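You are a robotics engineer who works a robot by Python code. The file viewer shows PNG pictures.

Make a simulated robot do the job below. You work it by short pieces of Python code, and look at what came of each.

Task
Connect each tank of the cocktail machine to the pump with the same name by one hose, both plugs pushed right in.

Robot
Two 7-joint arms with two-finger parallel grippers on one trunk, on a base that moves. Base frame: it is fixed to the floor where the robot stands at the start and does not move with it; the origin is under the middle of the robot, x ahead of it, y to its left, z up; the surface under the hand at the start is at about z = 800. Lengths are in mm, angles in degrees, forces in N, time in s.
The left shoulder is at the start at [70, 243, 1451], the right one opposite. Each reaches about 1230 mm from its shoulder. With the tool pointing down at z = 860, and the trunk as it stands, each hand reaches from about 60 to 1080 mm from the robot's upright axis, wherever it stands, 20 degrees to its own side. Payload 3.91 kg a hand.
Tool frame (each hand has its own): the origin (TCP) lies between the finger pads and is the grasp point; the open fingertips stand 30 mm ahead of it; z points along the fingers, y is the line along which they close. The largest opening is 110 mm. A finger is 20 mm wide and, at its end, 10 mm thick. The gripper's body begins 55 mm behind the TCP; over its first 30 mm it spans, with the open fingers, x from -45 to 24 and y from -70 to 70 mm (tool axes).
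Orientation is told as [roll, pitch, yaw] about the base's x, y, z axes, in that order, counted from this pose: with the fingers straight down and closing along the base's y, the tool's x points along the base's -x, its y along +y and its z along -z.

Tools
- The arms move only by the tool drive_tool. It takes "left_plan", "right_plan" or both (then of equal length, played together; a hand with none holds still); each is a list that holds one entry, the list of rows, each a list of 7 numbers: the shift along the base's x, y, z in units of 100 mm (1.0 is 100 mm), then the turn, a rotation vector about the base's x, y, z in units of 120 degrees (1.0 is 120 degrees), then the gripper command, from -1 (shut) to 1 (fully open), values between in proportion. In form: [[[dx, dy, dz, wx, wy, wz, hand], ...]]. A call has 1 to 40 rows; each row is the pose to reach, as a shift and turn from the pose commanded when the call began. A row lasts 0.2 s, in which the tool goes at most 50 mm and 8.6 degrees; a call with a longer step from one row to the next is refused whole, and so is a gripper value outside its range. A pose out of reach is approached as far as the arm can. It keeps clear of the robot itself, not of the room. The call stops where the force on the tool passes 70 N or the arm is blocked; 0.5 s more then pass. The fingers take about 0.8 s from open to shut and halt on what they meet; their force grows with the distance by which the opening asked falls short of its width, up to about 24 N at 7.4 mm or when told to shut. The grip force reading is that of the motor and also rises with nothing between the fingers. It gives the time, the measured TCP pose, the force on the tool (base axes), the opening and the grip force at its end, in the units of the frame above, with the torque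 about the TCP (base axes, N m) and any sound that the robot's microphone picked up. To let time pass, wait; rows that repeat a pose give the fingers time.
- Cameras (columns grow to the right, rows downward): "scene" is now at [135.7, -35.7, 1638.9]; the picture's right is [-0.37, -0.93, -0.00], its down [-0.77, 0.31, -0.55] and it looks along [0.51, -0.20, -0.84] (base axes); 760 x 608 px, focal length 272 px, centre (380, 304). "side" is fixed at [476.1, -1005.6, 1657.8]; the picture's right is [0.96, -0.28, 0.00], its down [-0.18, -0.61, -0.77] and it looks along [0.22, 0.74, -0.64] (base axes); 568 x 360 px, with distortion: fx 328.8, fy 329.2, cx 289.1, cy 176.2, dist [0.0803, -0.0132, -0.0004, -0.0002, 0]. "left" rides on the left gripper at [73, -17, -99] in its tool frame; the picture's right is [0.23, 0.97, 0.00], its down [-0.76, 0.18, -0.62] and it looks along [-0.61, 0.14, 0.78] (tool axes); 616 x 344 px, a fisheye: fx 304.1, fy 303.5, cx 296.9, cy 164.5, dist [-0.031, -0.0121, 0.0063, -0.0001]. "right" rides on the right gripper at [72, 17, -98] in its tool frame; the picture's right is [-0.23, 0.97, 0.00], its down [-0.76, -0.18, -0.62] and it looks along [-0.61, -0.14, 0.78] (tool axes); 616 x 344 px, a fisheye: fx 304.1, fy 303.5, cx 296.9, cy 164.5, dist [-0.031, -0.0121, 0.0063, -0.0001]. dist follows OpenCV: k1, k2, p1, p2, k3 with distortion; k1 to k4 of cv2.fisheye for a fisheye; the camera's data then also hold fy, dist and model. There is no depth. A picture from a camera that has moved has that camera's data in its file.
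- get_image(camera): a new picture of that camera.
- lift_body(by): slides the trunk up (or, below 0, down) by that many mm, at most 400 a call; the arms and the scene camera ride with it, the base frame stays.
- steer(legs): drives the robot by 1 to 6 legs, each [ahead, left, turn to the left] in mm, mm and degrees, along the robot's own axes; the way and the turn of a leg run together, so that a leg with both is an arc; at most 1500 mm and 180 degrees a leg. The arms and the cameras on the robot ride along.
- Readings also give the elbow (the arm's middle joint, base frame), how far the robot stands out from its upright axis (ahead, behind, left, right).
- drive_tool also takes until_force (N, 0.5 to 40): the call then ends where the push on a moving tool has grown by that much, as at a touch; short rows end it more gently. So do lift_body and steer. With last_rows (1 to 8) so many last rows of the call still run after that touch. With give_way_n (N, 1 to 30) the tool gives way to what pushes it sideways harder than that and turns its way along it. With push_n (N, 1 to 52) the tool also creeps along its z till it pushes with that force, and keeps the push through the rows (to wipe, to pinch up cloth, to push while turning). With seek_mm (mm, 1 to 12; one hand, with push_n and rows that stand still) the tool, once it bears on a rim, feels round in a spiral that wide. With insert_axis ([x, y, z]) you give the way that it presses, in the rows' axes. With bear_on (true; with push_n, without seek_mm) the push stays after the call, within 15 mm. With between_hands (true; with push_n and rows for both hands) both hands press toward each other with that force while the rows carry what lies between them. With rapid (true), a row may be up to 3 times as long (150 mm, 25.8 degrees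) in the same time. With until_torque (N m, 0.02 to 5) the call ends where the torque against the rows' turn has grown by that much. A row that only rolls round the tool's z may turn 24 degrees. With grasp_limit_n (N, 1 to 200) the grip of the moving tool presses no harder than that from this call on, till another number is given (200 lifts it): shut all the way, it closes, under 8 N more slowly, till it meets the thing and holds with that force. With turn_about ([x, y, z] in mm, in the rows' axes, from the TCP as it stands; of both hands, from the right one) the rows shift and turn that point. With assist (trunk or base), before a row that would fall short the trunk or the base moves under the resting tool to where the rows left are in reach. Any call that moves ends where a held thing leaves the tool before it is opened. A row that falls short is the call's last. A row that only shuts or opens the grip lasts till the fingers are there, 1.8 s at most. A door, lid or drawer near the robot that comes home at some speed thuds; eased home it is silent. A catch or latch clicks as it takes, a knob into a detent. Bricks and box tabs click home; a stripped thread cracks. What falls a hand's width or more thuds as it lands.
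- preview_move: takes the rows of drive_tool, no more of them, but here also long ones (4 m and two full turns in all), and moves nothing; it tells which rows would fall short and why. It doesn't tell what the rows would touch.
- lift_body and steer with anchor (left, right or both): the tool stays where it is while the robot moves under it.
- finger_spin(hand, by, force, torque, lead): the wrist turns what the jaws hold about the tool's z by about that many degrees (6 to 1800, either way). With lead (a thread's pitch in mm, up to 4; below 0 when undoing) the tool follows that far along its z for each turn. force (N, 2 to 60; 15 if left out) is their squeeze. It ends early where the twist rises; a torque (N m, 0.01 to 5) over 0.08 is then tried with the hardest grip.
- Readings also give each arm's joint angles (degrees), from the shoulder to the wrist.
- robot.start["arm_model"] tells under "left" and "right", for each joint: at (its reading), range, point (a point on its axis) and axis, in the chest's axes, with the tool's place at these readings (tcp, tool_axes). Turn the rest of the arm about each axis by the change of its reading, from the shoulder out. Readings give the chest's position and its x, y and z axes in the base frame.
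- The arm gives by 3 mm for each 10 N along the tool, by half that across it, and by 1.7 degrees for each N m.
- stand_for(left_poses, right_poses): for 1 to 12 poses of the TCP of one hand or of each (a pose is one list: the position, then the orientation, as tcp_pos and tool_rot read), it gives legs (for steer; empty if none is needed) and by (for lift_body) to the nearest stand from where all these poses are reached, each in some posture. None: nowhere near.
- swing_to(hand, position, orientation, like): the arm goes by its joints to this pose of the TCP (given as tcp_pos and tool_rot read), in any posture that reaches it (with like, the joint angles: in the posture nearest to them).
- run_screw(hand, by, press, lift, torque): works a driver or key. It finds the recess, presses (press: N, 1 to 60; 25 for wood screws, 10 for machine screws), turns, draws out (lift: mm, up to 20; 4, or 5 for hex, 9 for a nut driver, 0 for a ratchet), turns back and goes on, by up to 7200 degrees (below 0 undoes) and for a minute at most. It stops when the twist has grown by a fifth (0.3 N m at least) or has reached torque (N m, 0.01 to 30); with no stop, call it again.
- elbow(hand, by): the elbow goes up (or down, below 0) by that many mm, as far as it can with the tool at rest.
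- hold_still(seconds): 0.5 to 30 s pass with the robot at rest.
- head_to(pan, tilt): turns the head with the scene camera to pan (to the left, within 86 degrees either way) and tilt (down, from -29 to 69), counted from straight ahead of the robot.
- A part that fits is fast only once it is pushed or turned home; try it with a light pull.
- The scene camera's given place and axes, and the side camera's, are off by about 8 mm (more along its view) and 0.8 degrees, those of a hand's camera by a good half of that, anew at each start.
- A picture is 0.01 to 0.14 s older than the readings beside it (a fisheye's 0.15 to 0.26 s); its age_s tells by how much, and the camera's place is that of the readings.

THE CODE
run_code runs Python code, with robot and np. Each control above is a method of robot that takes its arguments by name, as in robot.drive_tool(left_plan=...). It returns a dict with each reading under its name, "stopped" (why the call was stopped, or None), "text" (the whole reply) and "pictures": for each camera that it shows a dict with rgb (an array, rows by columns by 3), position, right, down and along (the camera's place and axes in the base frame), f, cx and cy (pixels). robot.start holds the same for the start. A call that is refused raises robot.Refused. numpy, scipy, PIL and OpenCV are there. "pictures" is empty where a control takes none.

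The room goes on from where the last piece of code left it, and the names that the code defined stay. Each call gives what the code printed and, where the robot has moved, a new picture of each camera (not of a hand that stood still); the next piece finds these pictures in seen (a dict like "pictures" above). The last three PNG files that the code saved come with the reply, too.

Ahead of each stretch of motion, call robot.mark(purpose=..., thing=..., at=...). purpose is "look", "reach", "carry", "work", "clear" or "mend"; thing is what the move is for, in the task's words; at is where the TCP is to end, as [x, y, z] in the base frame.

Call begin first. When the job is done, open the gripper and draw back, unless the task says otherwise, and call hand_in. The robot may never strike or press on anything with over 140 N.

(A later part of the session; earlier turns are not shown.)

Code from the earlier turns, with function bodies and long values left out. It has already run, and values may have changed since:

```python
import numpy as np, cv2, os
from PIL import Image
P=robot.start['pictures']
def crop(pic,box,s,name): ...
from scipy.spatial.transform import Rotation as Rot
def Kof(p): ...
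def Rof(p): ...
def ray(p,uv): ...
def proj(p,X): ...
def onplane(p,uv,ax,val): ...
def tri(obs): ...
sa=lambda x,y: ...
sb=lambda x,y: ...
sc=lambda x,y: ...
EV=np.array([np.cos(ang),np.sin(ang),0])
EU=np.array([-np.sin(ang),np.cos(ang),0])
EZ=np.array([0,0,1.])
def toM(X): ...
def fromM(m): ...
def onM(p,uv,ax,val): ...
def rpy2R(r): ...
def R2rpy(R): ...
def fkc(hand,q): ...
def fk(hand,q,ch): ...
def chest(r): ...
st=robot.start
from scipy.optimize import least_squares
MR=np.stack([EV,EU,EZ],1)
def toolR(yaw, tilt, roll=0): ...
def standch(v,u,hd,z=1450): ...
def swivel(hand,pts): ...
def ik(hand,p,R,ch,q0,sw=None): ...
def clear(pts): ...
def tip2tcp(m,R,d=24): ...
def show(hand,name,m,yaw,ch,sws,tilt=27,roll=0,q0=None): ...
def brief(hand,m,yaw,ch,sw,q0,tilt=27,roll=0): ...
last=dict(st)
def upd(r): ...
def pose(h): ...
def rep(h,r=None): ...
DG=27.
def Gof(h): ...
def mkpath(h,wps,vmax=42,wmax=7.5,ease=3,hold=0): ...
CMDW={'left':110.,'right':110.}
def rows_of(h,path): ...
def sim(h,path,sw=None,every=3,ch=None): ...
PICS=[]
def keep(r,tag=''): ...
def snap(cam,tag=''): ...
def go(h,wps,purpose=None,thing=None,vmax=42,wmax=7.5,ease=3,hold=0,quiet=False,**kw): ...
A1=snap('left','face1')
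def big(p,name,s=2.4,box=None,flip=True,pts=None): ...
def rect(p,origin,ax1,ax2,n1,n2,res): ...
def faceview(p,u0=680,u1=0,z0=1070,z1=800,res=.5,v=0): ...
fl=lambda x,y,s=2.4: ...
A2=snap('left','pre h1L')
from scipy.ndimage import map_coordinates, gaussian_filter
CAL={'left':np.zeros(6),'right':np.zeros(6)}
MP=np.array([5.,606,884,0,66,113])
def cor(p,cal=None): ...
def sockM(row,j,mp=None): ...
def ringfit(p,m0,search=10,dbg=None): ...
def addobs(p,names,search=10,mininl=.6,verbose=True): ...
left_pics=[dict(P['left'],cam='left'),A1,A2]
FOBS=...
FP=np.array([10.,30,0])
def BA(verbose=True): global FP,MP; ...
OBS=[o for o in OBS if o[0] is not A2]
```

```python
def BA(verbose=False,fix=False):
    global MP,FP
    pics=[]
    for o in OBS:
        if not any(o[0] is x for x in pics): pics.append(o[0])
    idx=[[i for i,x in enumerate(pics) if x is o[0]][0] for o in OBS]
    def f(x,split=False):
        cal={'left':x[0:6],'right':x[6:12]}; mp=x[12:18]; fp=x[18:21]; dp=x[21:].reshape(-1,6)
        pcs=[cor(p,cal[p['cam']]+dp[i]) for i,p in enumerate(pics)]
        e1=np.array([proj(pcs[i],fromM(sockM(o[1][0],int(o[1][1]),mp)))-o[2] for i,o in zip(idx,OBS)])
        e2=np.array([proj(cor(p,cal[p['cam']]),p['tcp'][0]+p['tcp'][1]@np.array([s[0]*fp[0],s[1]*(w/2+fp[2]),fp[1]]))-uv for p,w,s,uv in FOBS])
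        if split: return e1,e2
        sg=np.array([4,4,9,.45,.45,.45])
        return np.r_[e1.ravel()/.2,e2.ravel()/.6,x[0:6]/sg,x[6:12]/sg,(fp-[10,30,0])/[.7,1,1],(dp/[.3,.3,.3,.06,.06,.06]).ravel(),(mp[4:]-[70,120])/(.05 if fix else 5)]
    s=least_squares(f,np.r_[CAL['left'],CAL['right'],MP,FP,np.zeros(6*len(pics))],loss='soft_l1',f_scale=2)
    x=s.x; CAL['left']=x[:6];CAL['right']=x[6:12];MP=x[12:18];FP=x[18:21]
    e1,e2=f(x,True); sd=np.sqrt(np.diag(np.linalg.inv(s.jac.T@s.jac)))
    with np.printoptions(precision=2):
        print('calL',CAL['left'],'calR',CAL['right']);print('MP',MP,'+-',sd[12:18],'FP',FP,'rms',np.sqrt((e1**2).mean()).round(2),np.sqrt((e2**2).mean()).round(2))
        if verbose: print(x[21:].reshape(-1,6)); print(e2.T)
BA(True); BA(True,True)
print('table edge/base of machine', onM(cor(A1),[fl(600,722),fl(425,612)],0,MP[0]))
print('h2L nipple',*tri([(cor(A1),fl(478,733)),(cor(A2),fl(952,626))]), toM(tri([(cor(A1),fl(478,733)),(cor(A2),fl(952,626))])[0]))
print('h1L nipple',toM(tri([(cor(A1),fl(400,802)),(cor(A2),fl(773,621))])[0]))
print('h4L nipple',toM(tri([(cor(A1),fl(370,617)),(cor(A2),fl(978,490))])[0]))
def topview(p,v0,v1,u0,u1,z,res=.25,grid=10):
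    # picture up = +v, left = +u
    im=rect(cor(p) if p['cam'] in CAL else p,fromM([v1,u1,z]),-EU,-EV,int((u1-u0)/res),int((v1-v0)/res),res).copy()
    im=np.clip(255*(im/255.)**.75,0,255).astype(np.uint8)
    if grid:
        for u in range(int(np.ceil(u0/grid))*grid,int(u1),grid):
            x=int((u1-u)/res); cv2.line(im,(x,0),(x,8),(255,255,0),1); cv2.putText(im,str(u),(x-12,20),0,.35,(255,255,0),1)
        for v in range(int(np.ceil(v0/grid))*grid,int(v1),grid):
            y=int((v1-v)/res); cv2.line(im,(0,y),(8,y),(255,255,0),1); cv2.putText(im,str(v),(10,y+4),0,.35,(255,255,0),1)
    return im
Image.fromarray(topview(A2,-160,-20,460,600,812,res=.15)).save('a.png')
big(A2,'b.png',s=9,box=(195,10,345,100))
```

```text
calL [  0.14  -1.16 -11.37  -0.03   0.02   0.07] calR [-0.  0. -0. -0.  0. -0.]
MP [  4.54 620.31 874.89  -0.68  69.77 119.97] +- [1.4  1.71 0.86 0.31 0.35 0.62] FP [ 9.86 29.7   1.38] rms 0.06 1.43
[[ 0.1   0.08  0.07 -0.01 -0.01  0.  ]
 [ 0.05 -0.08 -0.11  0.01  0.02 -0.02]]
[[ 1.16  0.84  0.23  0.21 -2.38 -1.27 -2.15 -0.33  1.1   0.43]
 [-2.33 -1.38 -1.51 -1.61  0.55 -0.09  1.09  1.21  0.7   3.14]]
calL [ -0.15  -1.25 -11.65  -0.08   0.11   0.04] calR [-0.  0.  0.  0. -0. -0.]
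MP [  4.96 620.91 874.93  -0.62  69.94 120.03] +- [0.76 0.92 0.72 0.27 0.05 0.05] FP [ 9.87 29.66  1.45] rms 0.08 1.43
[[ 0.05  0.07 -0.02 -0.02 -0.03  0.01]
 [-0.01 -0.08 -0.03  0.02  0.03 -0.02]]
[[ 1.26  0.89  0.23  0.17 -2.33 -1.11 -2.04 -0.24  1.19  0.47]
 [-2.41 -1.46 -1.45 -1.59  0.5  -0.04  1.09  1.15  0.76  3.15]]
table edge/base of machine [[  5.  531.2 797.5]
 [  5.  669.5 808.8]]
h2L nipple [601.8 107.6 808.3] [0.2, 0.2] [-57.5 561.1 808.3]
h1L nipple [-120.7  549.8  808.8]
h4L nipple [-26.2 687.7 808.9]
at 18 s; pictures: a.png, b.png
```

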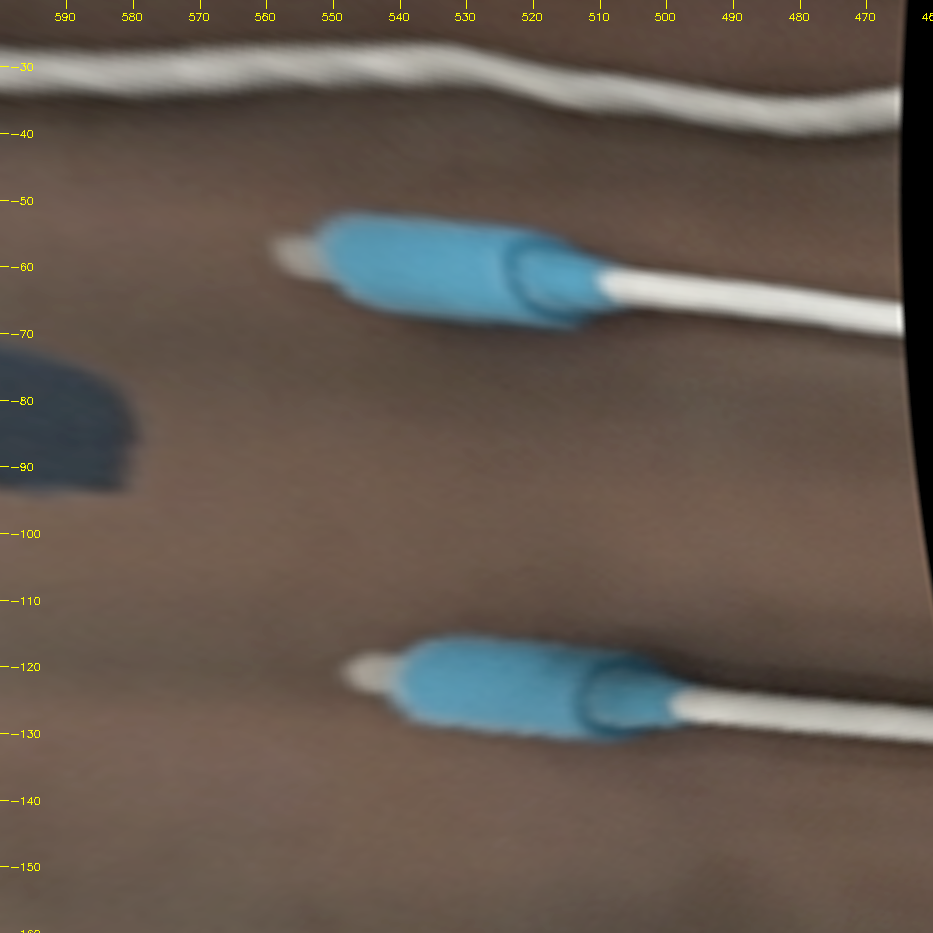

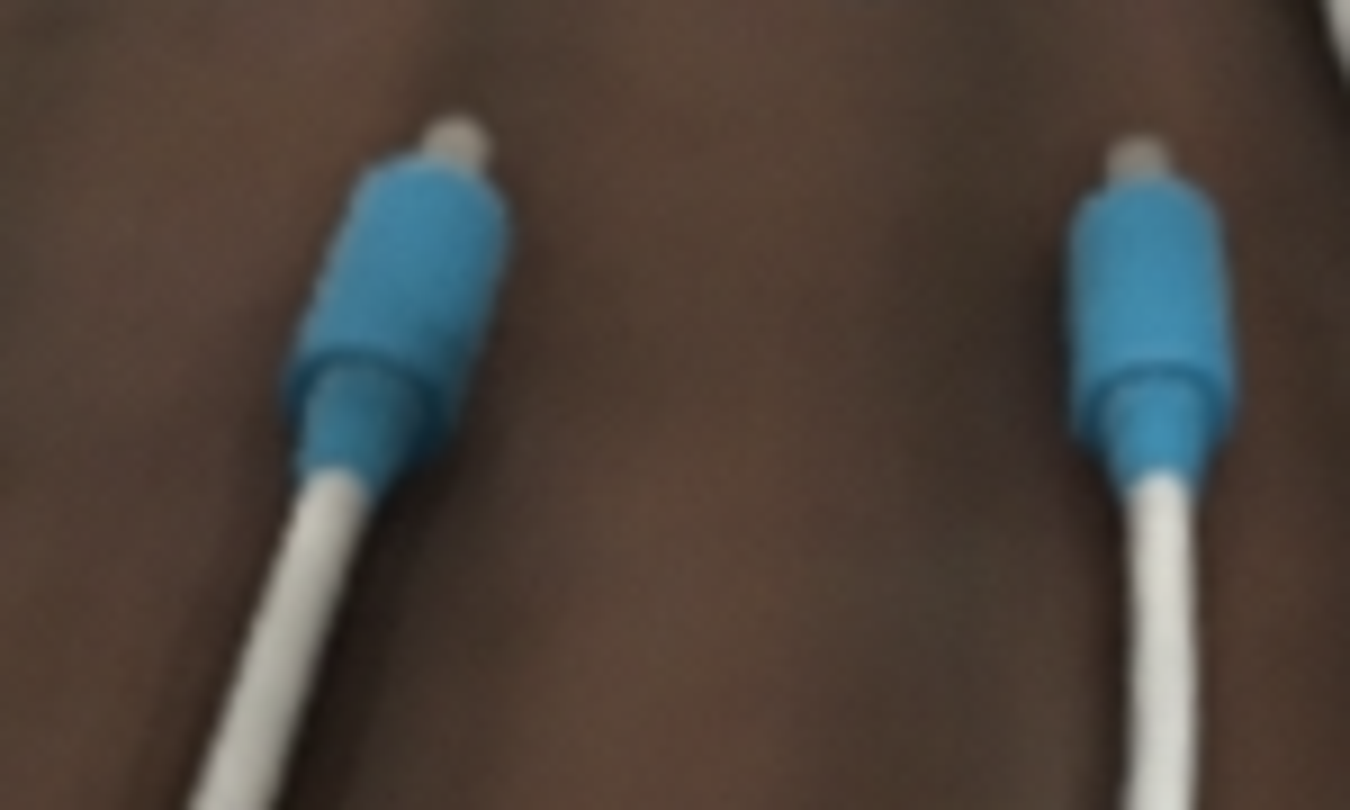

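```python
from skimage import measure
```

```text
Traceback (most recent call last):
  File "code23", line 2, in <module>
    from skimage import measure
ModuleNotFoundError: No module named 'skimage'
at 18 s; pictures: none, as the robot has not moved
```

```python
PD=dict(R=6.5,L=27.,Lb=11.,r1=5.,r2=3.3,Ln=14.,rn=2.8)
TH=np.linspace(0,2*np.pi,28,endpoint=False)
def circ(c,n,r):
    a=np.cross(n,[0,0,1.]) if abs(n[2])<.9 else np.cross(n,[1.,0,0]); a/=np.linalg.norm(a); b=np.cross(n,a)
    return c+r*(np.cos(TH)[:,None]*a+np.sin(TH)[:,None]*b)
def hulls(pc,c,n,d):
    """c: centre of the barrel (base), n: toward nipple"""
    H=lambda *cs:cv2.convexHull(proj(pc,np.vstack(cs)).astype(np.float32))
    f=c+n*d['L']/2; b=c-n*d['L']/2
    return [H(circ(f,n,d['R']-.7),circ(f-n*.7,n,d['R']),circ(b,n,d['R'])),H(circ(b,n,d['r1']),circ(b-n*d['Lb'],n,d['r2'])),H(circ(f,n,d['rn']),circ(f+n*(d['Ln']-1),n,d['rn']),circ(f+n*d['Ln'],n,d['rn']-.9))]
def bluepts(p,uv,rad=45,up=4,vmin=70):
    im=p['rgb'].astype(np.float32); x0=int(max(0,uv[0]-rad));y0=int(max(0,uv[1]-rad)); sub=im[y0:int(uv[1]+rad),x0:int(uv[0]+rad)]
    sub=cv2.resize(sub,None,fx=up,fy=up,interpolation=cv2.INTER_CUBIC)
    b=(sub[...,2]+sub[...,1])/2-sub[...,0]
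    cx,cy=int((uv[0]-x0+.5)*up),int((uv[1]-y0+.5)*up)
    win=b[max(0,cy-8*up):cy+8*up,max(0,cx-8*up):cx+8*up]; hi=np.percentile(win,85); lo=np.percentile(b,30)
    m=(b>(lo+.45*(hi-lo))).astype(np.uint8)
    n,lab=cv2.connectedComponents(m); ys,xs=np.nonzero(m); k=np.argmin((xs-cx)**2+(ys-cy)**2); m=(lab==lab[ys[k],xs[k]]).astype(np.uint8)
    cs,_=cv2.findContours(m,cv2.RETR_EXTERNAL,cv2.CHAIN_APPROX_NONE); c=max(cs,key=len)[:,0,:].astype(float)
    ok=(c[:,0]>0)&(c[:,1]>0)&(c[:,0]<m.shape[1]-1)&(c[:,1]<m.shape[0]-1); c=c[ok][::3]
    return (c+.5)/up-.5+[x0,y0]
def sdist(hs,pts): return np.array([max(cv2.pointPolygonTest(h,(float(x),float(y)),True) for h in hs) for x,y in pts])
def ndir(yaw,pitch=0):
    a=np.radians(yaw);b=np.radians(pitch); return np.cos(b)*(np.cos(a)*EV+np.sin(a)*EU)+np.sin(b)*EZ
def drawplug(p,c,n,name=None,s=8,rad=40,extra=None):
    pc=cor(p); uv=proj(pc,c); x0=int(uv[0]-rad);y0=int(uv[1]-rad)
    im=np.array(Image.fromarray(p['rgb'].astype(np.uint8)).crop((x0,y0,x0+2*rad,y0+2*rad)).resize((2*rad*s,2*rad*s),Image.BICUBIC))
    im=np.clip(255*(im/255.)**.75,0,255).astype(np.uint8)
    T=lambda h:np.round((np.array(h).reshape(-1,2)-[x0,y0]+.5)*s).astype(np.int32)
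    for h in hulls(pc,c,n,PD): cv2.polylines(im,[T(h)],True,(255,0,255),1)
    for e in (extra or []): cv2.polylines(im,[T(proj(pc,e))],True,(255,255,0),1)
    im=np.ascontiguousarray(im[::-1,::-1])
    if name: Image.fromarray(im).save(name)
    return im
vs=[(A1,bluepts(A1,fl(512,758),25)),(A2,bluepts(A2,fl(957,665),30))]
v2=bluepts(A2,fl(757,665),30)
def f(x):
    d=dict(PD,R=x[4],L=x[5],Lb=x[6],r1=x[7],r2=x[8]); e=[]
    for p,pts in vs: e+=list(sdist(hulls(cor(p),fromM(x[:3]),ndir(x[3]),d)[:2],pts))
    e+=list(sdist(hulls(cor(A2),fromM([x[9],x[10],x[2]]),ndir(x[11]),d)[:2],v2))
    return e
s=least_squares(f,[-60,534,808.5,85,6.5,27,11,5,3.3,-123,523,85],loss='soft_l1',f_scale=.5,diff_step=None,x_scale=1,jac=lambda x:np.stack([(np.array(f(x+np.eye(len(x))[i]*.05))-np.array(f(x-np.eye(len(x))[i]*.05)))/.1 for i in range(len(x))],1))
x=s.x; print(x.round(2).tolist(),np.std(s.fun))
PD.update(R=x[4],L=x[5],Lb=x[6],r1=x[7],r2=x[8])
Image.fromarray(np.hstack([drawplug(A1,fromM(x[:3]),ndir(x[3]),rad=30),drawplug(A2,fromM(x[:3]),ndir(x[3]),rad=30),drawplug(A2,fromM([x[9],x[10],x[2]]),ndir(x[11]),rad=30)])).save('a.png')
```

```text
[-58.61, 536.68, 807.4, 84.87, 6.58, 25.59, 10.72, 6.55, 1.31, -123.31, 526.12, 83.74] 0.46023349142492154
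at 18 s; pictures: a.png
```

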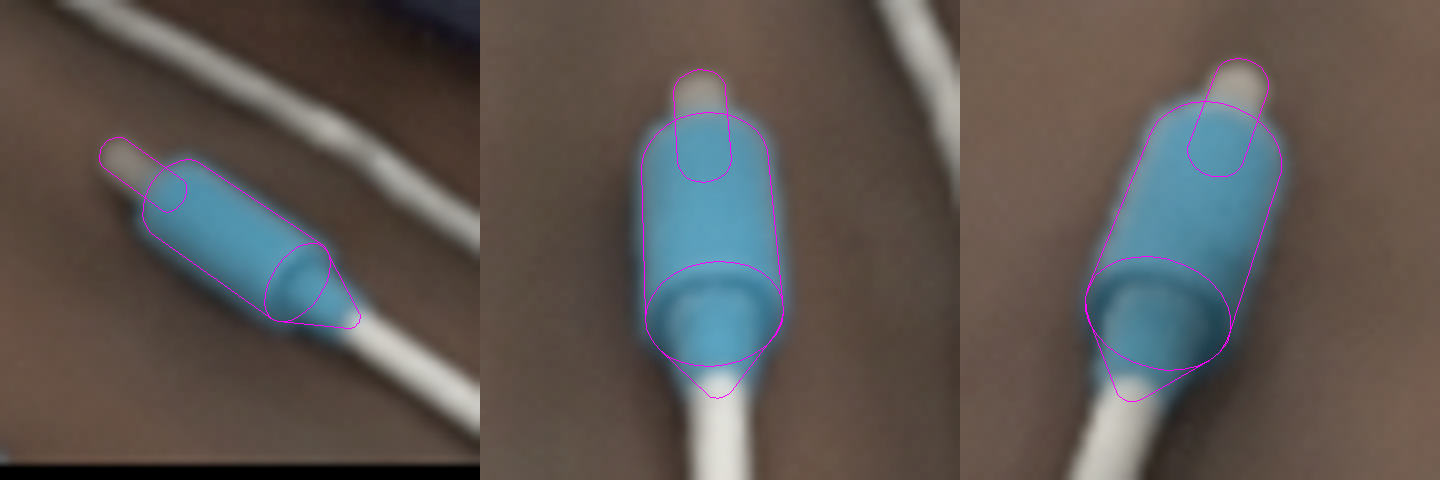

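```python
PD=dict(R=7.,L=28.,Lb=10.,r1=5.,r2=3.4,Ln=14.,rn=2.8)
TILT=28
Rg=toolR(83.7,TILT)
r=go('left',[([-124.2,518,832],Rg,34),([-123.4,525.3,813],Rg,32)],'reach','first hose, left plug',vmax=25)
A3=snap('left','at h1L'); big(A3,'a.png',s=6,box=(200,40,400,200))
def creep(h,dM,n,w=None,**kw):
    d=np.array(dM,float)@MR.T; w=CMDW[h] if w is None else w
    rows=[[*(d*(i+1)/n/100).tolist(),0,0,0,w/55-1] for i in range(n)]
    r=upd(robot.drive_tool(**{h+'_plan':[rows]},**kw)); CMDW[h]=w; rep(h,r); return r
r=creep('left',[0,0,-8],10,until_force=2.5)
```

```text
left t 19.3 stop None G [-122.5  526.3  812.7] rpy [0.0, -28.1, 73.5] F [-0.2  0.8 -0.6] w 32.4 0.0
   q [0.1, -4.8, 1.2, 105.3, -31.3, -94.5, 66.2] sw -6 elbow [-618.  321.  911.] {'mach': 142, 'tank': 172, 'spout': 473, 'table': 180, 'back': 542, 'left': 288}
    {"left joints allow a turn about the tool's z of": [340.0, -10.0], 'stops so far': 1}
left t 21.6 stop stopped in row 9 (left hand): the force on the tool changed by as much as was asked; the commanded pose now lies on the row's line, as far along as the tool got G [-123.   524.7  807. ] rpy [0.0, -28.1, 73.5] F [-0.1  0.1  0. ] w 32.4 0.1
   q [-0.1, -4.5, 0.9, 105.0, -31.0, -94.2, 66.8] sw -6 elbow [-620.  323.  912.] {'mach': 143, 'tank': 173, 'spout': 473, 'table': 176, 'back': 543, 'left': 288}
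    {"left joints allow a turn about the tool's z of": [340.0, -10.0], 'stops so far': 1, 'stopped in row 9 (left hand)': "the force on the tool changed by as much as was asked; the commanded pose now lies on the row's line, as far along as the tool got"}
at 22 s; pictures: scene, left, side, a.png
```

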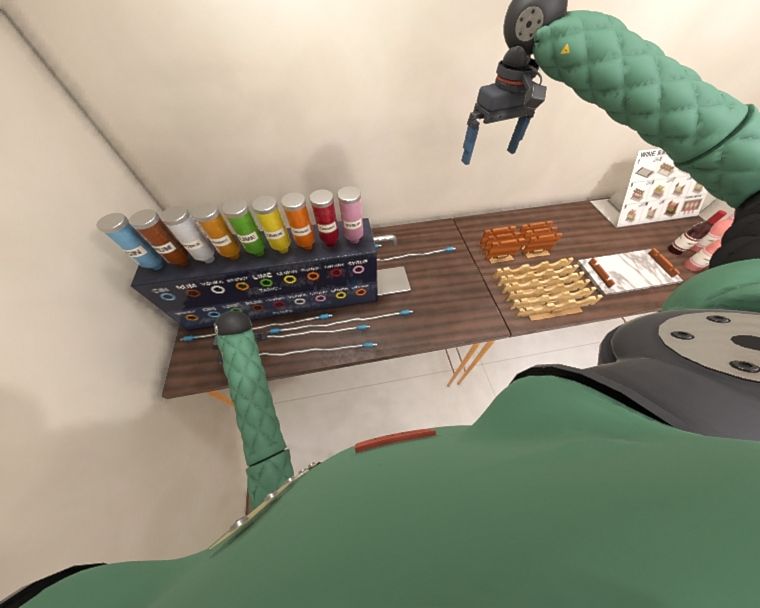

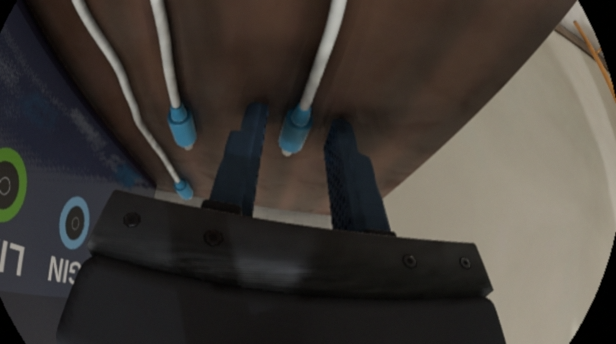

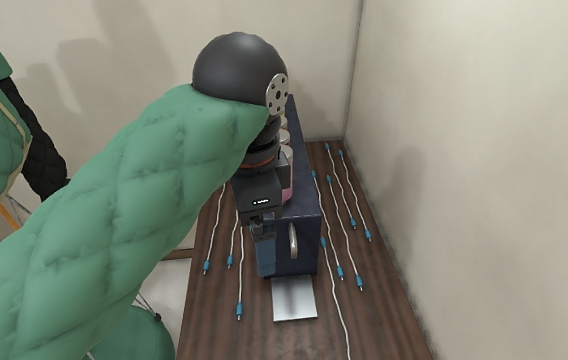

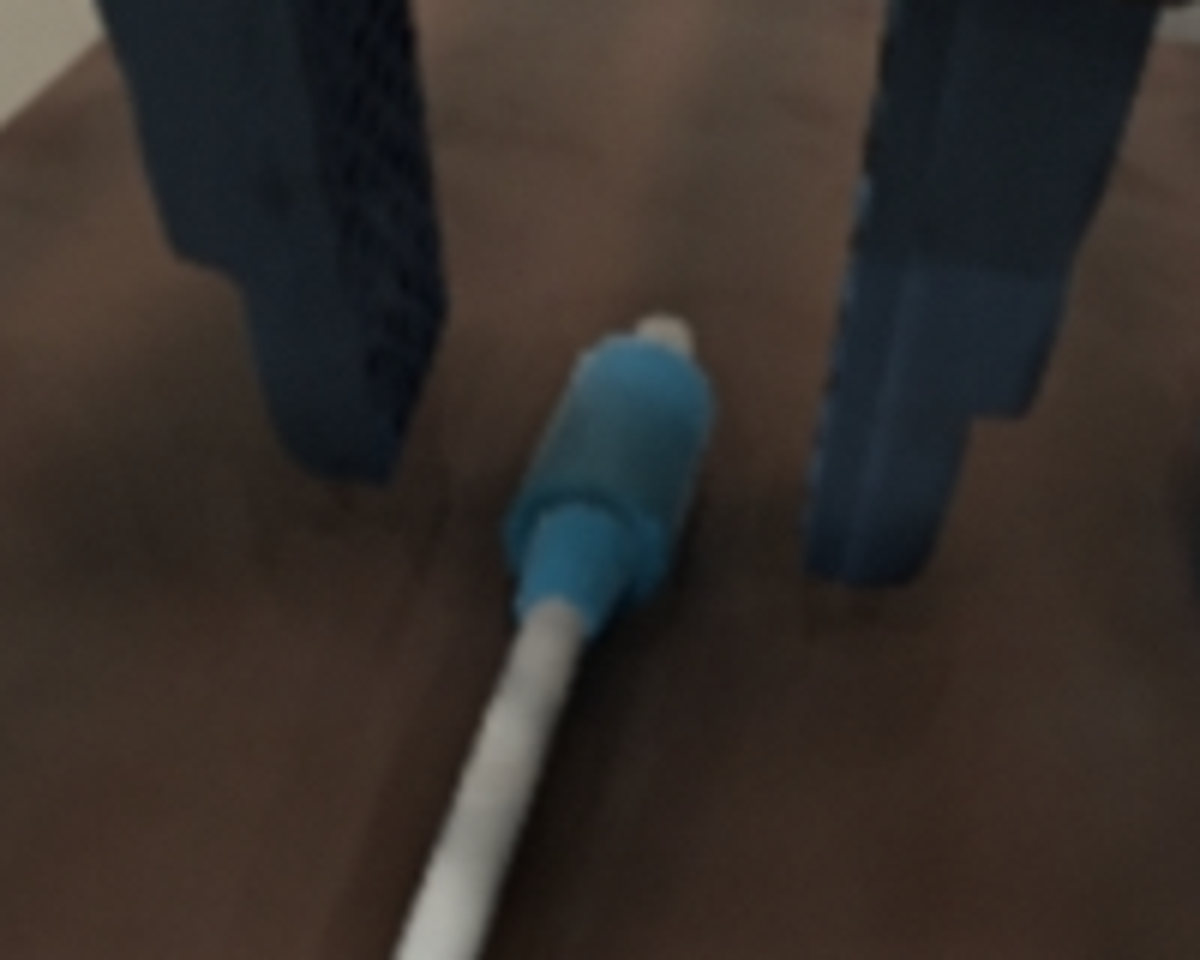

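```python
def grip(h,w,n=1,**kw):
    r=upd(robot.drive_tool(**{h+'_plan':[[[0,0,0,0,0,0,w/55-1]]*n]},**kw)); CMDW[h]=w; rep(h,r); return r
r=grip('left',0,2)
A4=snap('left','held h1L')
big(A4,'a.png',s=8,box=(230,70,370,190))
c=fromM([-123.2,525.3,807]); drawplug(A4,c,ndir(83.5),'b.png',s=10)
```

```text
left t 22.5 stop None G [-122.9  524.3  807. ] rpy [0.1, -28.2, 73.5] F [ 0.6 -0.2  0.2] w 12.5 23.9
   q [-0.1, -4.5, 0.9, 105.0, -31.1, -94.3, 66.8] sw -6 elbow [-620.  323.  912.] {'mach': 143, 'tank': 173, 'spout': 473, 'table': 176, 'back': 543, 'left': 288}
    {'left_mean force': [0.18, -0.08, 0.18], 'right_mean force': [0.04, -0.16, 0.01], "left joints allow a turn about the tool's z of": [340.0, -10.0], 'stops so far': 1}
at 23 s; pictures: scene, left, side, a.png, b.png
```

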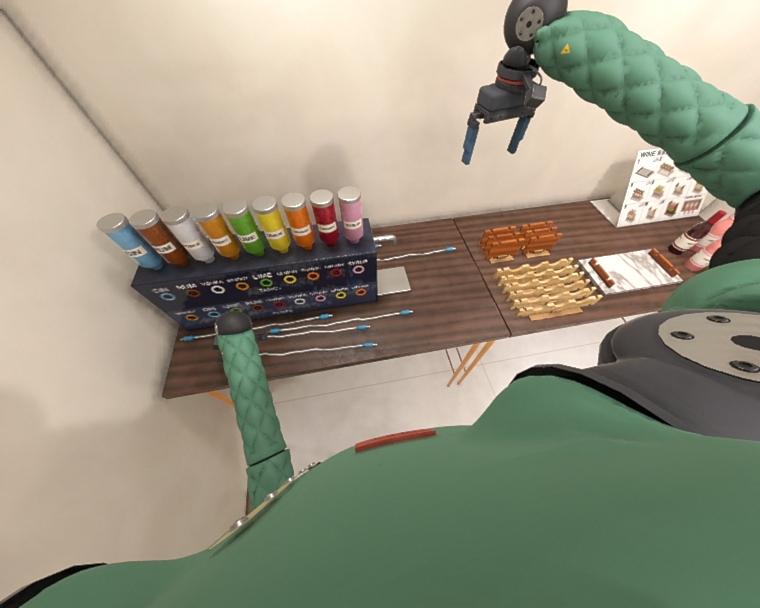

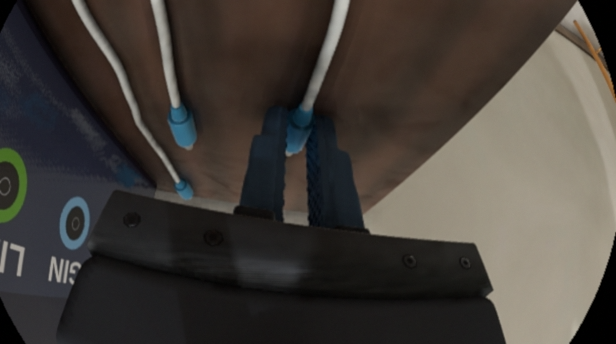

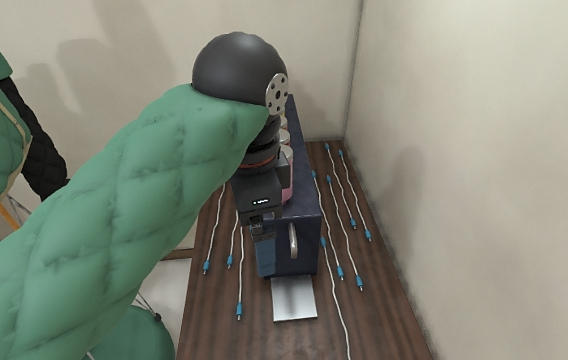

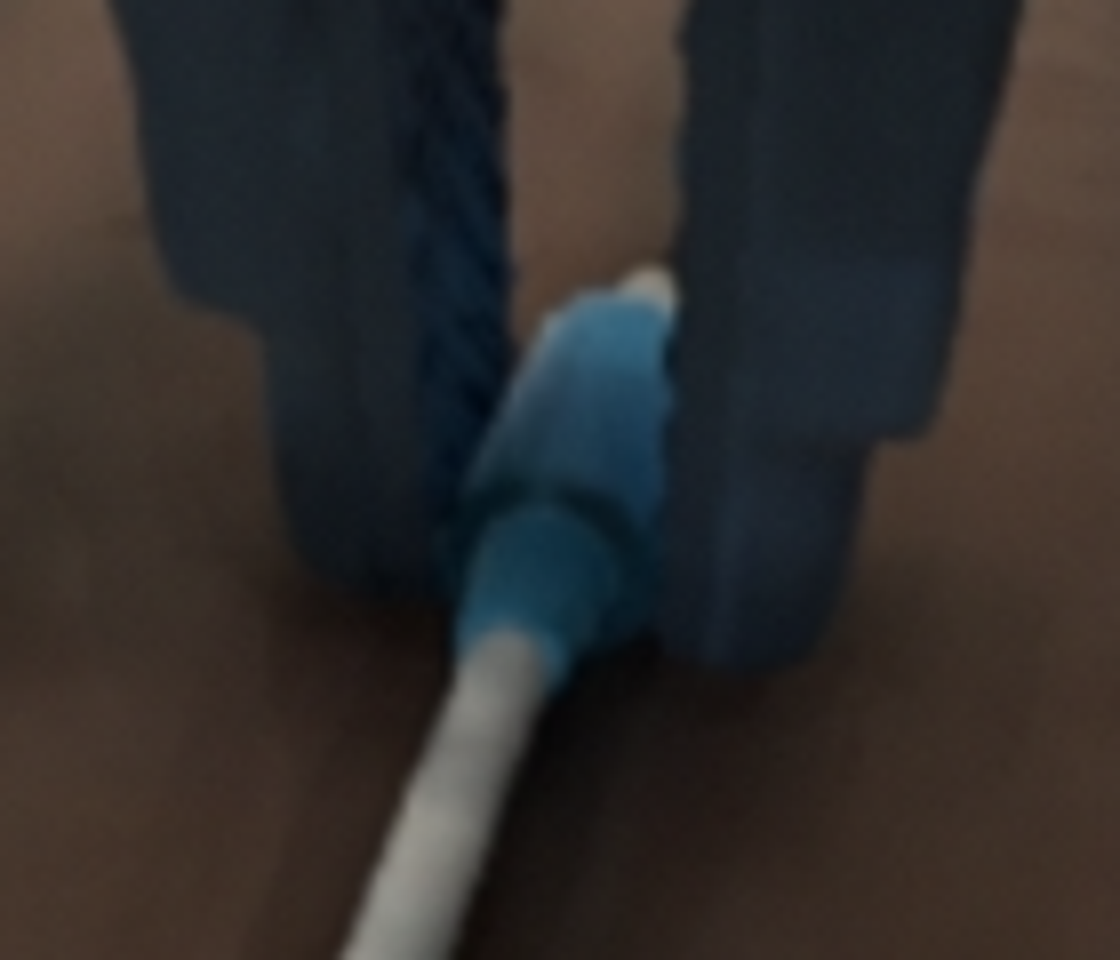

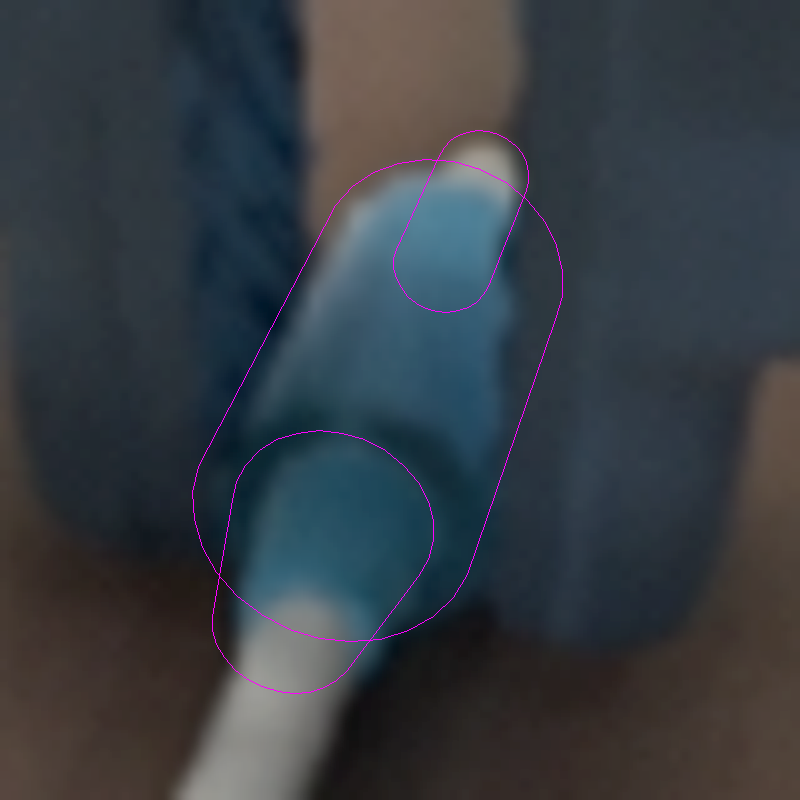

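```python
PD.update(R=6.5,rn=2.6)
HELD={}
def sethold(h,cM,n):
    p,R=pose(h); c=R.T@(fromM(cM)-p); nn=R.T@n; c[1]=0; nn[1]=0; nn/=np.linalg.norm(nn); HELD[h]=(c,nn); print('held',c,np.degrees(np.arctan2(nn[2],-nn[0])).round(1))
sethold('left',[-123.2,525.0,806.3],ndir(83.5))
def plugnow(h):
    p,R=pose(h); c,n=HELD[h]; return p+R@c,R@n
def tipM(h): c,n=plugnow(h); return toM(c+n*(PD['L']/2+PD['Ln']))
def front(h,nm,gap,roll=0,off=(0,0)):
    """G and R that put the nipple's tip gap mm before the socket, plug square to the panel"""
    c,n=HELD[h]; tl=np.degrees(np.arctan2(n[2],-n[0])); R=toolR(MP[3],tl,roll); nn=R@n
    tip=fromM(sockM(nm[0],int(nm[1]))+[0,off[0],off[1]])-nn*gap
    tcp=tip-R@(c+n*(PD['L']/2+PD['Ln'])); return toM(tcp+R[:,2]*DG),R
g,R=front('left','p0',14); print(g,sockM('p',0))
w=[([-122,535,850],toolR(76,TILT),None),([-80,612,880],toolR(15,TILT),None),(g,R,None)]
path=mkpath('left',w); sim('left',path,every=2)
```

```text
held [-0.3  0.  28. ] 28.2
[-34.7 621.4 875.6] [  8.  620.9 874.9]
0 [-123.  526.  815.] [0, -4, 1, 106, -31, -95, 65] e0.0 sw -5 el [-616.  324.  905.] m136 t166 sp468 tb174 b536 L291
2 [-121.  541.  855.] [0, 0, 0, 111, -25, -96, 55] e0.0 sw 0 el [-625.  359.  904.] m153 t183 sp493 tb207 b553 L270
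4 [-116.  562.  868.] [-1, 5, 0, 113, -15, -93, 44] e0.0 sw 7 el [-643.  408.  905.] m171 t201 sp530 tb222 b571 L238
6 [-107.  583.  875.] [-2, 11, 0, 114, -4, -89, 33] e0.0 sw 14 el [-656.  461.  913.] m182 t212 sp569 tb233 b582 L201
8 [-94. 601. 879.] [-1, 17, 0, 113, 7, -85, 22] e0.0 sw 21 el [-662.  512.  926.] m185 t214 sp606 tb239 b584 L161
10 [-76. 614. 880.] [0, 22, -1, 110, 18, -81, 10] e0.0 sw 27 el [-658.  560.  943.] m176 t205 sp637 tb241 b575 L124
12 [-40. 621. 876.] [4, 25, -3, 105, 26, -78, -1] e0.0 sw 30 el [-630.  590.  957.] m142 t172 sp652 tb233 b542 L96
13 [-35. 621. 876.] [5, 25, -3, 104, 27, -78, -2] e0.0 sw 31 el [-625.  594.  959.] m137 t167 sp653 tb232 b537 L93
at 23 s; pictures: none, as the robot has not moved
```

```python
g,R=front('left','p0',40)
w=[([-122,535,850],toolR(76,TILT),None),([-95,604,878],toolR(22,TILT),None),(g,R,None)]
r=go('left',w,'carry','WHISKY hose to the WHISKY pump')
A5=snap('left','p0 40'); big(A5,'a.png')
addobs(A5,['p0','p1','p2','t0','t1'],search=6)
drawplug(A5,*plugnow('left'),'b.png',s=10)
```

```text
left t 25.9 stop None G [-60.4 624.2 875.8] rpy [0.1, -27.9, -10.2] F [-0.1 -0.4  0.4] w 12.5 23.7
   q [1.5, 25.8, -1.7, 107.1, 27.7, -77.9, -1.4] sw 31 elbow [-658.  596.  964.] {'mach': 172, 'tank': 202, 'spout': 669, 'table': 244, 'back': 572, 'left': 88}
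    {"left joints allow a turn about the tool's z of": [210.0, -110.0], 'stops so far': 1}
p0 [0.  2.1 0.9] inl 0.40 [11.2 17.1]
p1 [0.  2.8 0.7] inl 1.00 [10.8 17.2]
p2 [0.  3.1 0.6] inl 1.00 [11.  17.2]
t1 none
at 26 s; pictures: scene, left, side, a.png, b.png
```

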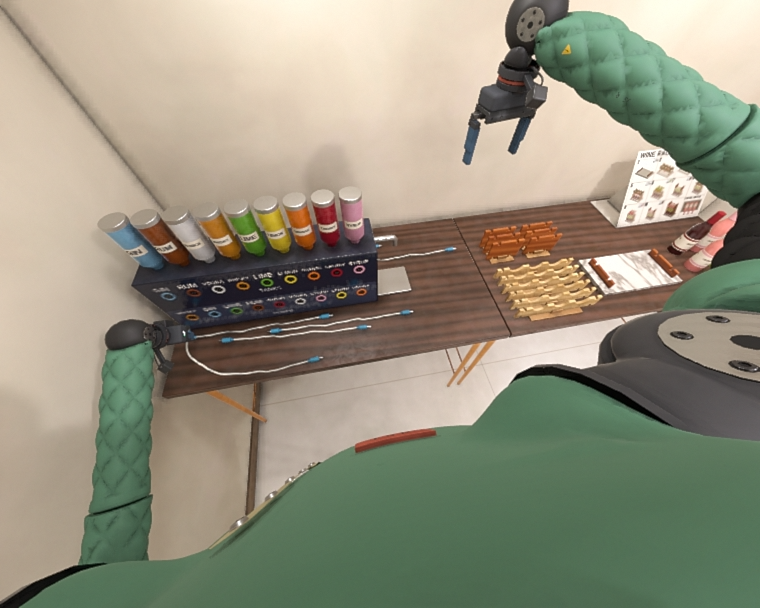

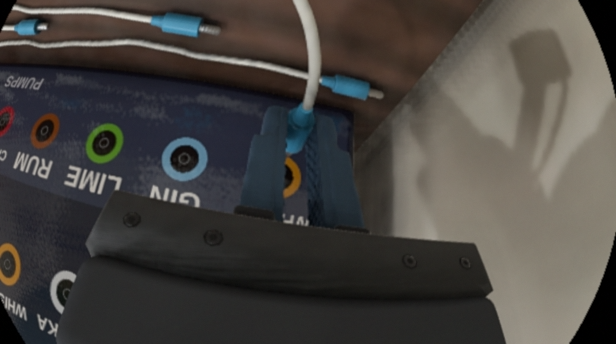

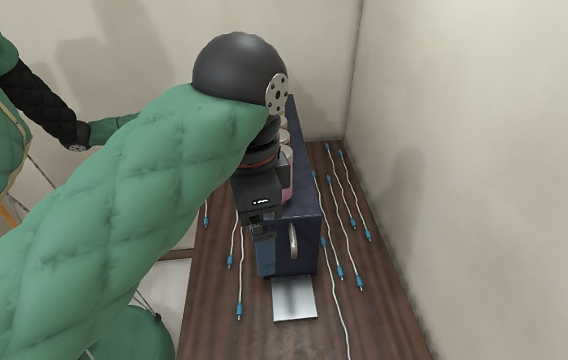

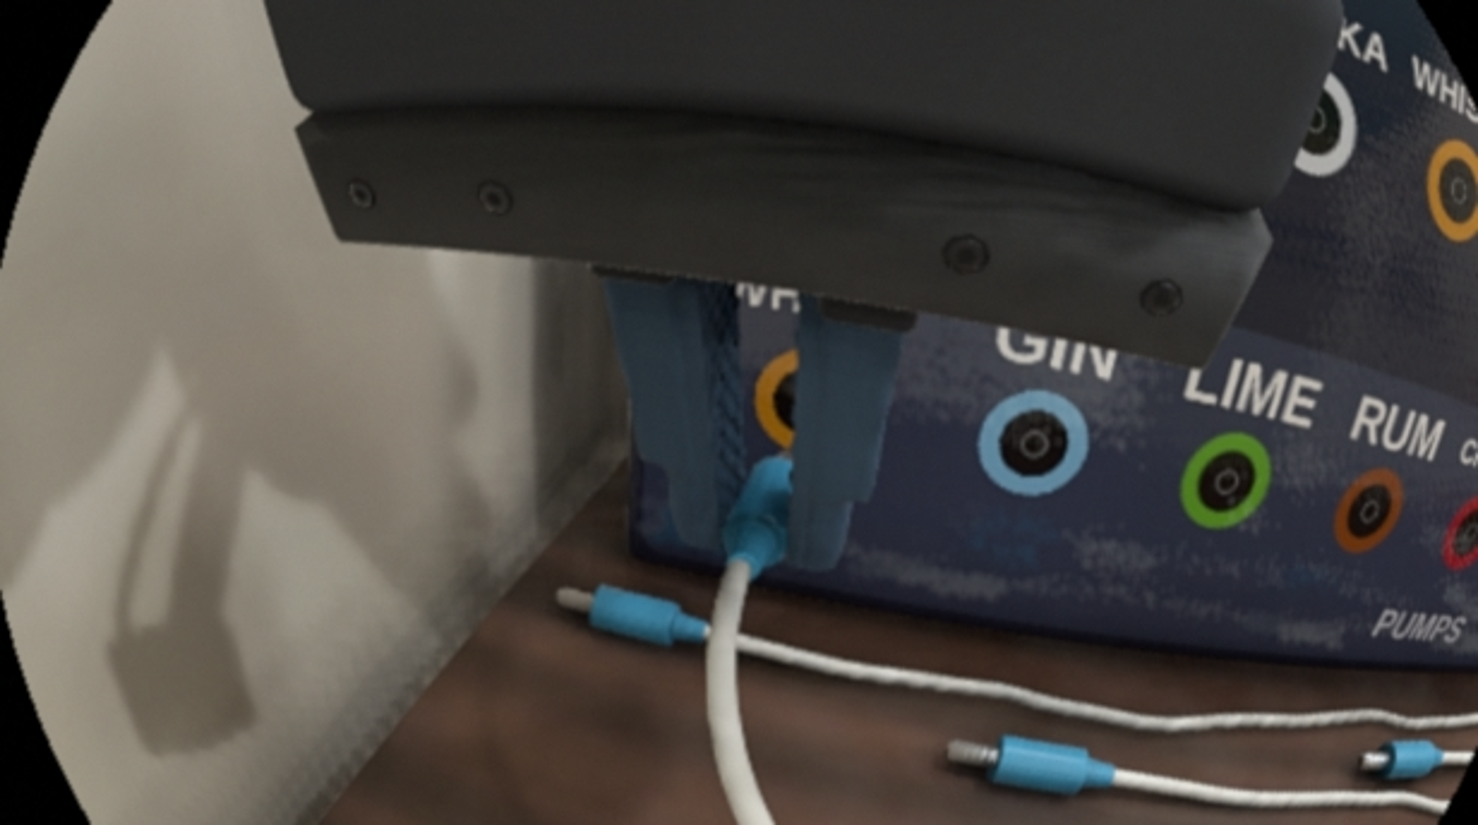

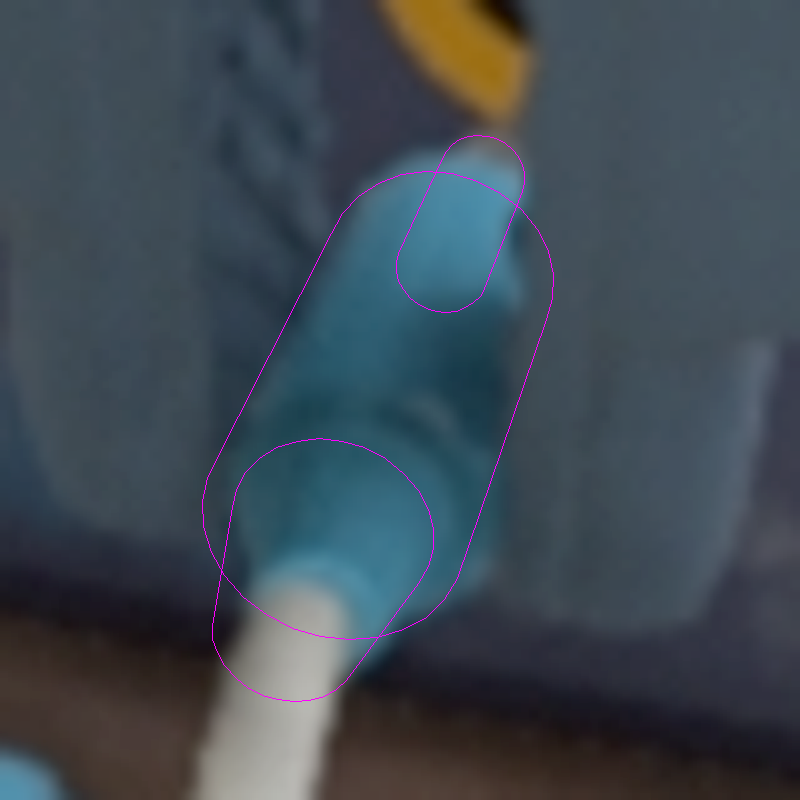

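```python
r=robot.get_image(camera='left'); print([k for k in r]); print(r.get('left_tcp_pos'),last['left_tcp_pos'],r.get('t'))
def tcp_from_pic(p):
    p0=P[p['cam']]; h=p['cam']; R0_=rpy2R(st[h+'_tool_rot']); t0=np.array(st[h+'_tcp_pos'])
    Rm=R0_.T@Rof(p0); tm=R0_.T@(p0['position']-t0)
    R=Rof(p)@Rm.T; U,_,Vt=np.linalg.svd(R); R=U@Vt
    return p['position']-R@tm,R
for p in [A1,A2,A3,A4,A5]:
    t,R=tcp_from_pic(p); print(p['tag'],t-p['tcp'][0],np.degrees(Rot.from_matrix(R@p['tcp'][1].T).as_rotvec()).round(2),p['age_s'])
addobs(A5,['p3','t3'],search=6)
addobs(A4,['p1','p2'],search=6)
BA(True); BA(False,True)
def cr(p,box,s): return np.array(Image.fromarray(p['rgb'].astype(np.uint8)).crop(box).resize(((box[2]-box[0])*s,(box[3]-box[1])*s),Image.BICUBIC))[::-1,::-1]
gam=lambda im:np.clip(255*(im/255.)**.6,0,255).astype(np.uint8)
Image.fromarray(gam(np.hstack([cr(A4,(262,95,338,165),10),cr(A5,(262,95,338,165),10)]))).save('a.png')
```

```text
['stopped', 'text', 'taken', 'pictures']
None [597.5, 172.4, 899.7] None
face1 [ 1.1 -0.  -2.5] [-0.1  0.1  0.2] 0.205
pre h1L [-1.4 -0.7 -1.2] [-0.1  0.1  0.2] 0.21
at h1L [ 0.1 -0.5 -1. ] [-0.   0.2  0.2] 0.212
held h1L [-0.  -0.6 -1.7] [-0.2  0.2  0.1] 0.216
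p0 40 [-0.3 -0.7 -1.2] [ 0.   0.2 -0.1] 0.224
p3 [0.  3.5 0.5] inl 1.00 [10.9 17.2]
p1 [ 0.  -2.5 -0.6] inl 1.00 [10.7 16.9]
calL [ -0.03  -1.18 -11.54  -0.01   0.04   0.07] calR [ 0. -0. -0. -0.  0.  0.]
MP [  7.01 622.91 873.9   -0.69  70.47 121.2 ] +- [0.57 0.53 0.67 0.15 0.15 0.27] FP [ 9.88 29.85  1.44] rms 0.08 1.42
[[ 0.13  0.49 -0.09 -0.06 -0.02 -0.01]
 [-0.71 -0.32 -0.11  0.02 -0.03  0.01]
 [-0.19 -0.32 -0.06  0.05 -0.03 -0.  ]
 [ 0.29  0.15  0.23 -0.01  0.05 -0.02]]
[[ 1.43  1.08  0.32  0.3  -2.2  -1.03 -1.93 -0.1   1.27  0.59]
 [-2.31 -1.35 -1.49 -1.6   0.56 -0.05  1.12  1.22  0.73  3.16]]
calL [  0.09  -1.64 -10.54  -0.05  -0.02   0.07] calR [ 0.  0.  0. -0.  0.  0.]
MP [  5.79 621.68 874.04  -0.76  69.97 120.05] +- [0.58 0.59 0.69 0.17 0.05 0.06] FP [ 9.85 30.23  1.24] rms 0.11 1.43
at 26 s; pictures: a.png
```

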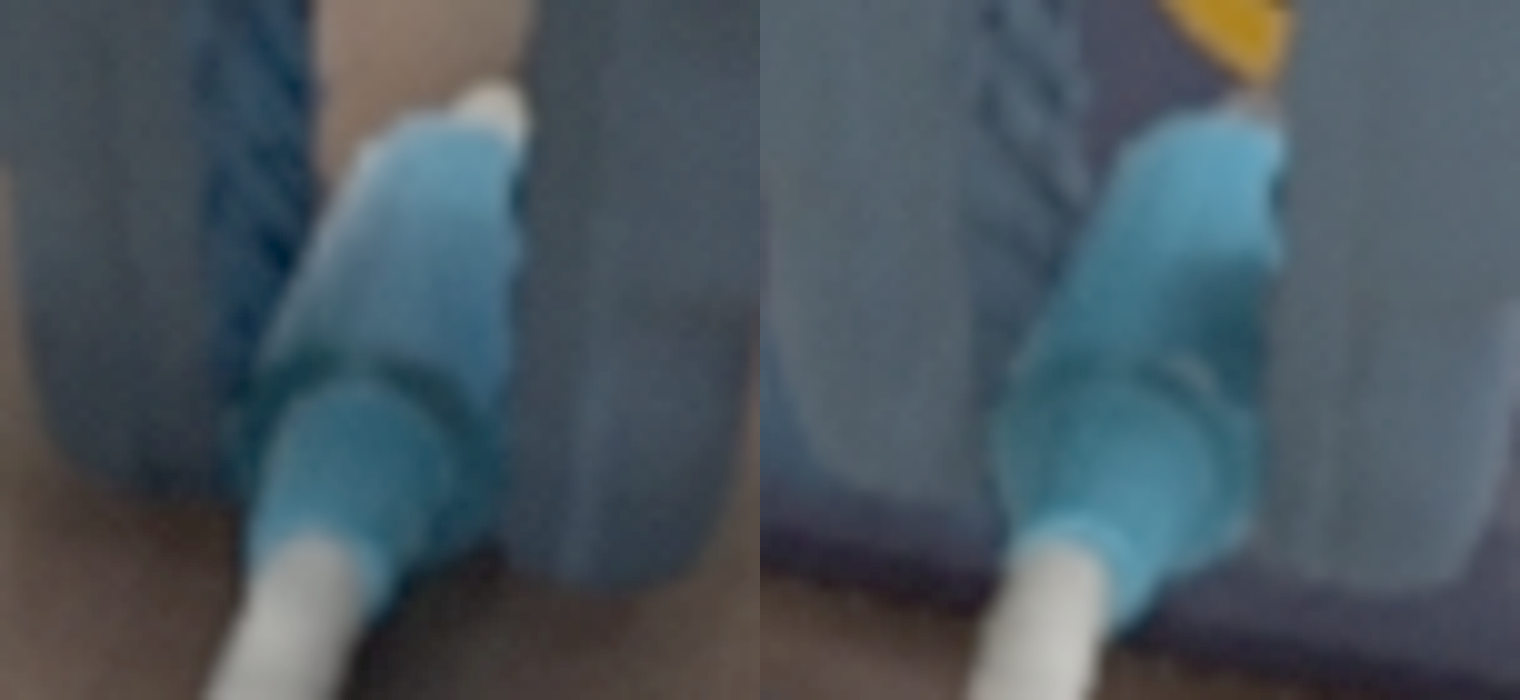

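```python
def orth(R): U,_,Vt=np.linalg.svd(R); return U@Vt
MOUNT={}
def setmount(h,pics):
    Rs=[p['rd'][1].T@orth(Rof(p)) for p in pics]; ts=[p['rd'][1].T@(p['position']-p['rd'][0]) for p in pics]
    print(np.array(ts).round(1).tolist()); MOUNT[h]=(orth(np.mean(Rs,0)),np.mean(ts,0))
def picTCP(p):
    Rm,tm=MOUNT[p['cam']]; R=orth(Rof(p))@Rm.T; return p['position']-R@tm,R
allL=[left_pics[0],A1,A2,A3,A4,A5]
for p in allL: p['rd']=p['tcp']
setmount('left',allL)
for p in allL: p['tcp']=picTCP(p)
def snap(cam,tag=''):
    p=dict(robot.get_image(camera=cam)['pictures'][cam],cam=cam,tag=tag,t=last['t'])
    if cam in('left','right'):
        p['rd']=pose(cam); p['tcp']=picTCP(p) if cam in MOUNT else p['rd']
    PICS.append(p); return p
BA(True); BA(True,True)
```

```text
[[73.1, -17.1, -99.5], [73.6, -17.6, -97.0], [74.3, -16.4, -99.2], [73.8, -17.8, -98.8], [74.0, -17.6, -98.5], [73.4, -17.7, -98.8]]
calL [  0.24  -0.66 -11.4    0.    -0.01   0.08] calR [ 0. -0. -0.  0.  0.  0.]
MP [  6.87 623.06 874.36  -0.72  70.44 121.17] +- [0.57 0.52 0.66 0.15 0.15 0.27] FP [ 9.54 29.46  1.29] rms 0.08 0.4
[[ 0.19  0.48 -0.14 -0.05 -0.01 -0.  ]
 [-0.91 -0.32 -0.07  0.02 -0.03  0.02]
 [-0.22 -0.36 -0.09  0.05 -0.04  0.  ]
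 [ 0.22  0.14  0.17 -0.01  0.04 -0.02]]
[[ 0.41  0.18 -0.44 -0.07 -0.15  0.86  0.21  0.   -0.07 -0.1 ]
 [ 0.04 -0.01  0.67 -0.3   0.37 -0.28  0.1   0.07 -1.04  0.42]]
calL [  0.38  -1.13 -10.48  -0.04  -0.06   0.07] calR [ 0. -0.  0.  0.  0.  0.]
MP [  5.68 621.87 874.47  -0.79  69.97 120.05] +- [0.56 0.57 0.67 0.16 0.05 0.06] FP [ 9.51 29.91  1.14] rms 0.11 0.38
[[ 0.51  0.05  0.06 -0.03  0.02  0.03]
 [-1.02 -0.21  0.03  0.03 -0.01  0.  ]
 [-0.88 -0.43 -0.25  0.06 -0.13  0.01]
 [ 0.15  0.53  0.04 -0.04  0.02 -0.05]]
[[ 0.34  0.14 -0.28  0.08  0.02  0.78  0.14  0.06 -0.04 -0.07]
 [ 0.04 -0.01  0.69 -0.27  0.41 -0.3   0.08  0.09 -1.04  0.42]]
at 26 s; pictures: none, as the robot has not moved
```

```python
import inspect
def plugin(p): c,n=HELD[p['cam']]; t,R=p['tcp']; return t+R@c,R@n
def fitlying(p,m0,yaw0,z=806.5,rad=34,free=()):
    pc=cor(p); pts=bluepts(p,proj(pc,fromM([m0[0],m0[1],z])),rad)
    def f(x):
        d=dict(PD); 
        for i,k in enumerate(free): d[k]=x[3+i]
        c=fromM([x[0],x[1],z]); n=ndir(x[2]); e=sdist(hulls(pc,c,n,d)[:2],pts)
        j=proj(pc,c-n*(PD['L']/2+PD['Lb'])); px=304/np.linalg.norm(c-pc['position'])
        return (e+.25)*(np.linalg.norm(pts-j,axis=1)>4.2*px)
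    x0=[m0[0],m0[1],yaw0]+[PD[k] for k in free]; I=np.eye(len(x0))
    s=least_squares(f,x0,loss='soft_l1',f_scale=.4,jac=lambda x:np.stack([(f(x+I[i]*.05)-f(x-I[i]*.05))/.1 for i in range(len(x))],1))
    print('plug',s.x.round(1),'rms %.2f'%np.sqrt((s.fun**2).mean())); return s.x
x2=fitlying(A5,[-58,537],85,free=('R','L')); x4=fitlying(A5,[-26,662],90,free=('R','L'))
x2=fitlying(A5,[-58,537],85); x4=fitlying(A5,[-26,662],90)
fitlying(A2,[-58,537],85); fitlying(A4,[-58,537],85); fitlying(A1,[-58,537],85,rad=25)
Image.fromarray(np.hstack([drawplug(A5,fromM([x2[0],x2[1],806.5]),ndir(x2[2]),rad=45),drawplug(A5,fromM([x4[0],x4[1],806.5]),ndir(x4[2]),rad=45)])).save('a.png')
Image.fromarray(np.hstack([drawplug(A4,*plugin(A4),s=10,rad=36),drawplug(A5,*plugin(A5),s=10,rad=36)])).save('b.png')
```

```text
plug [-55.8 538.   84.5   6.5  23.2] rms 0.39
plug [-22.5 666.1  90.    6.5  24.7] rms 0.32
plug [-56.  535.8  84.5] rms 0.98
plug [-22.5 664.6  89.8] rms 0.71
plug [-58.4 537.2  84.2] rms 0.55
plug [-57.2 536.1  83.2] rms 1.25
plug [-57.  536.   84.3] rms 0.46
at 26 s; pictures: a.png, b.png
```

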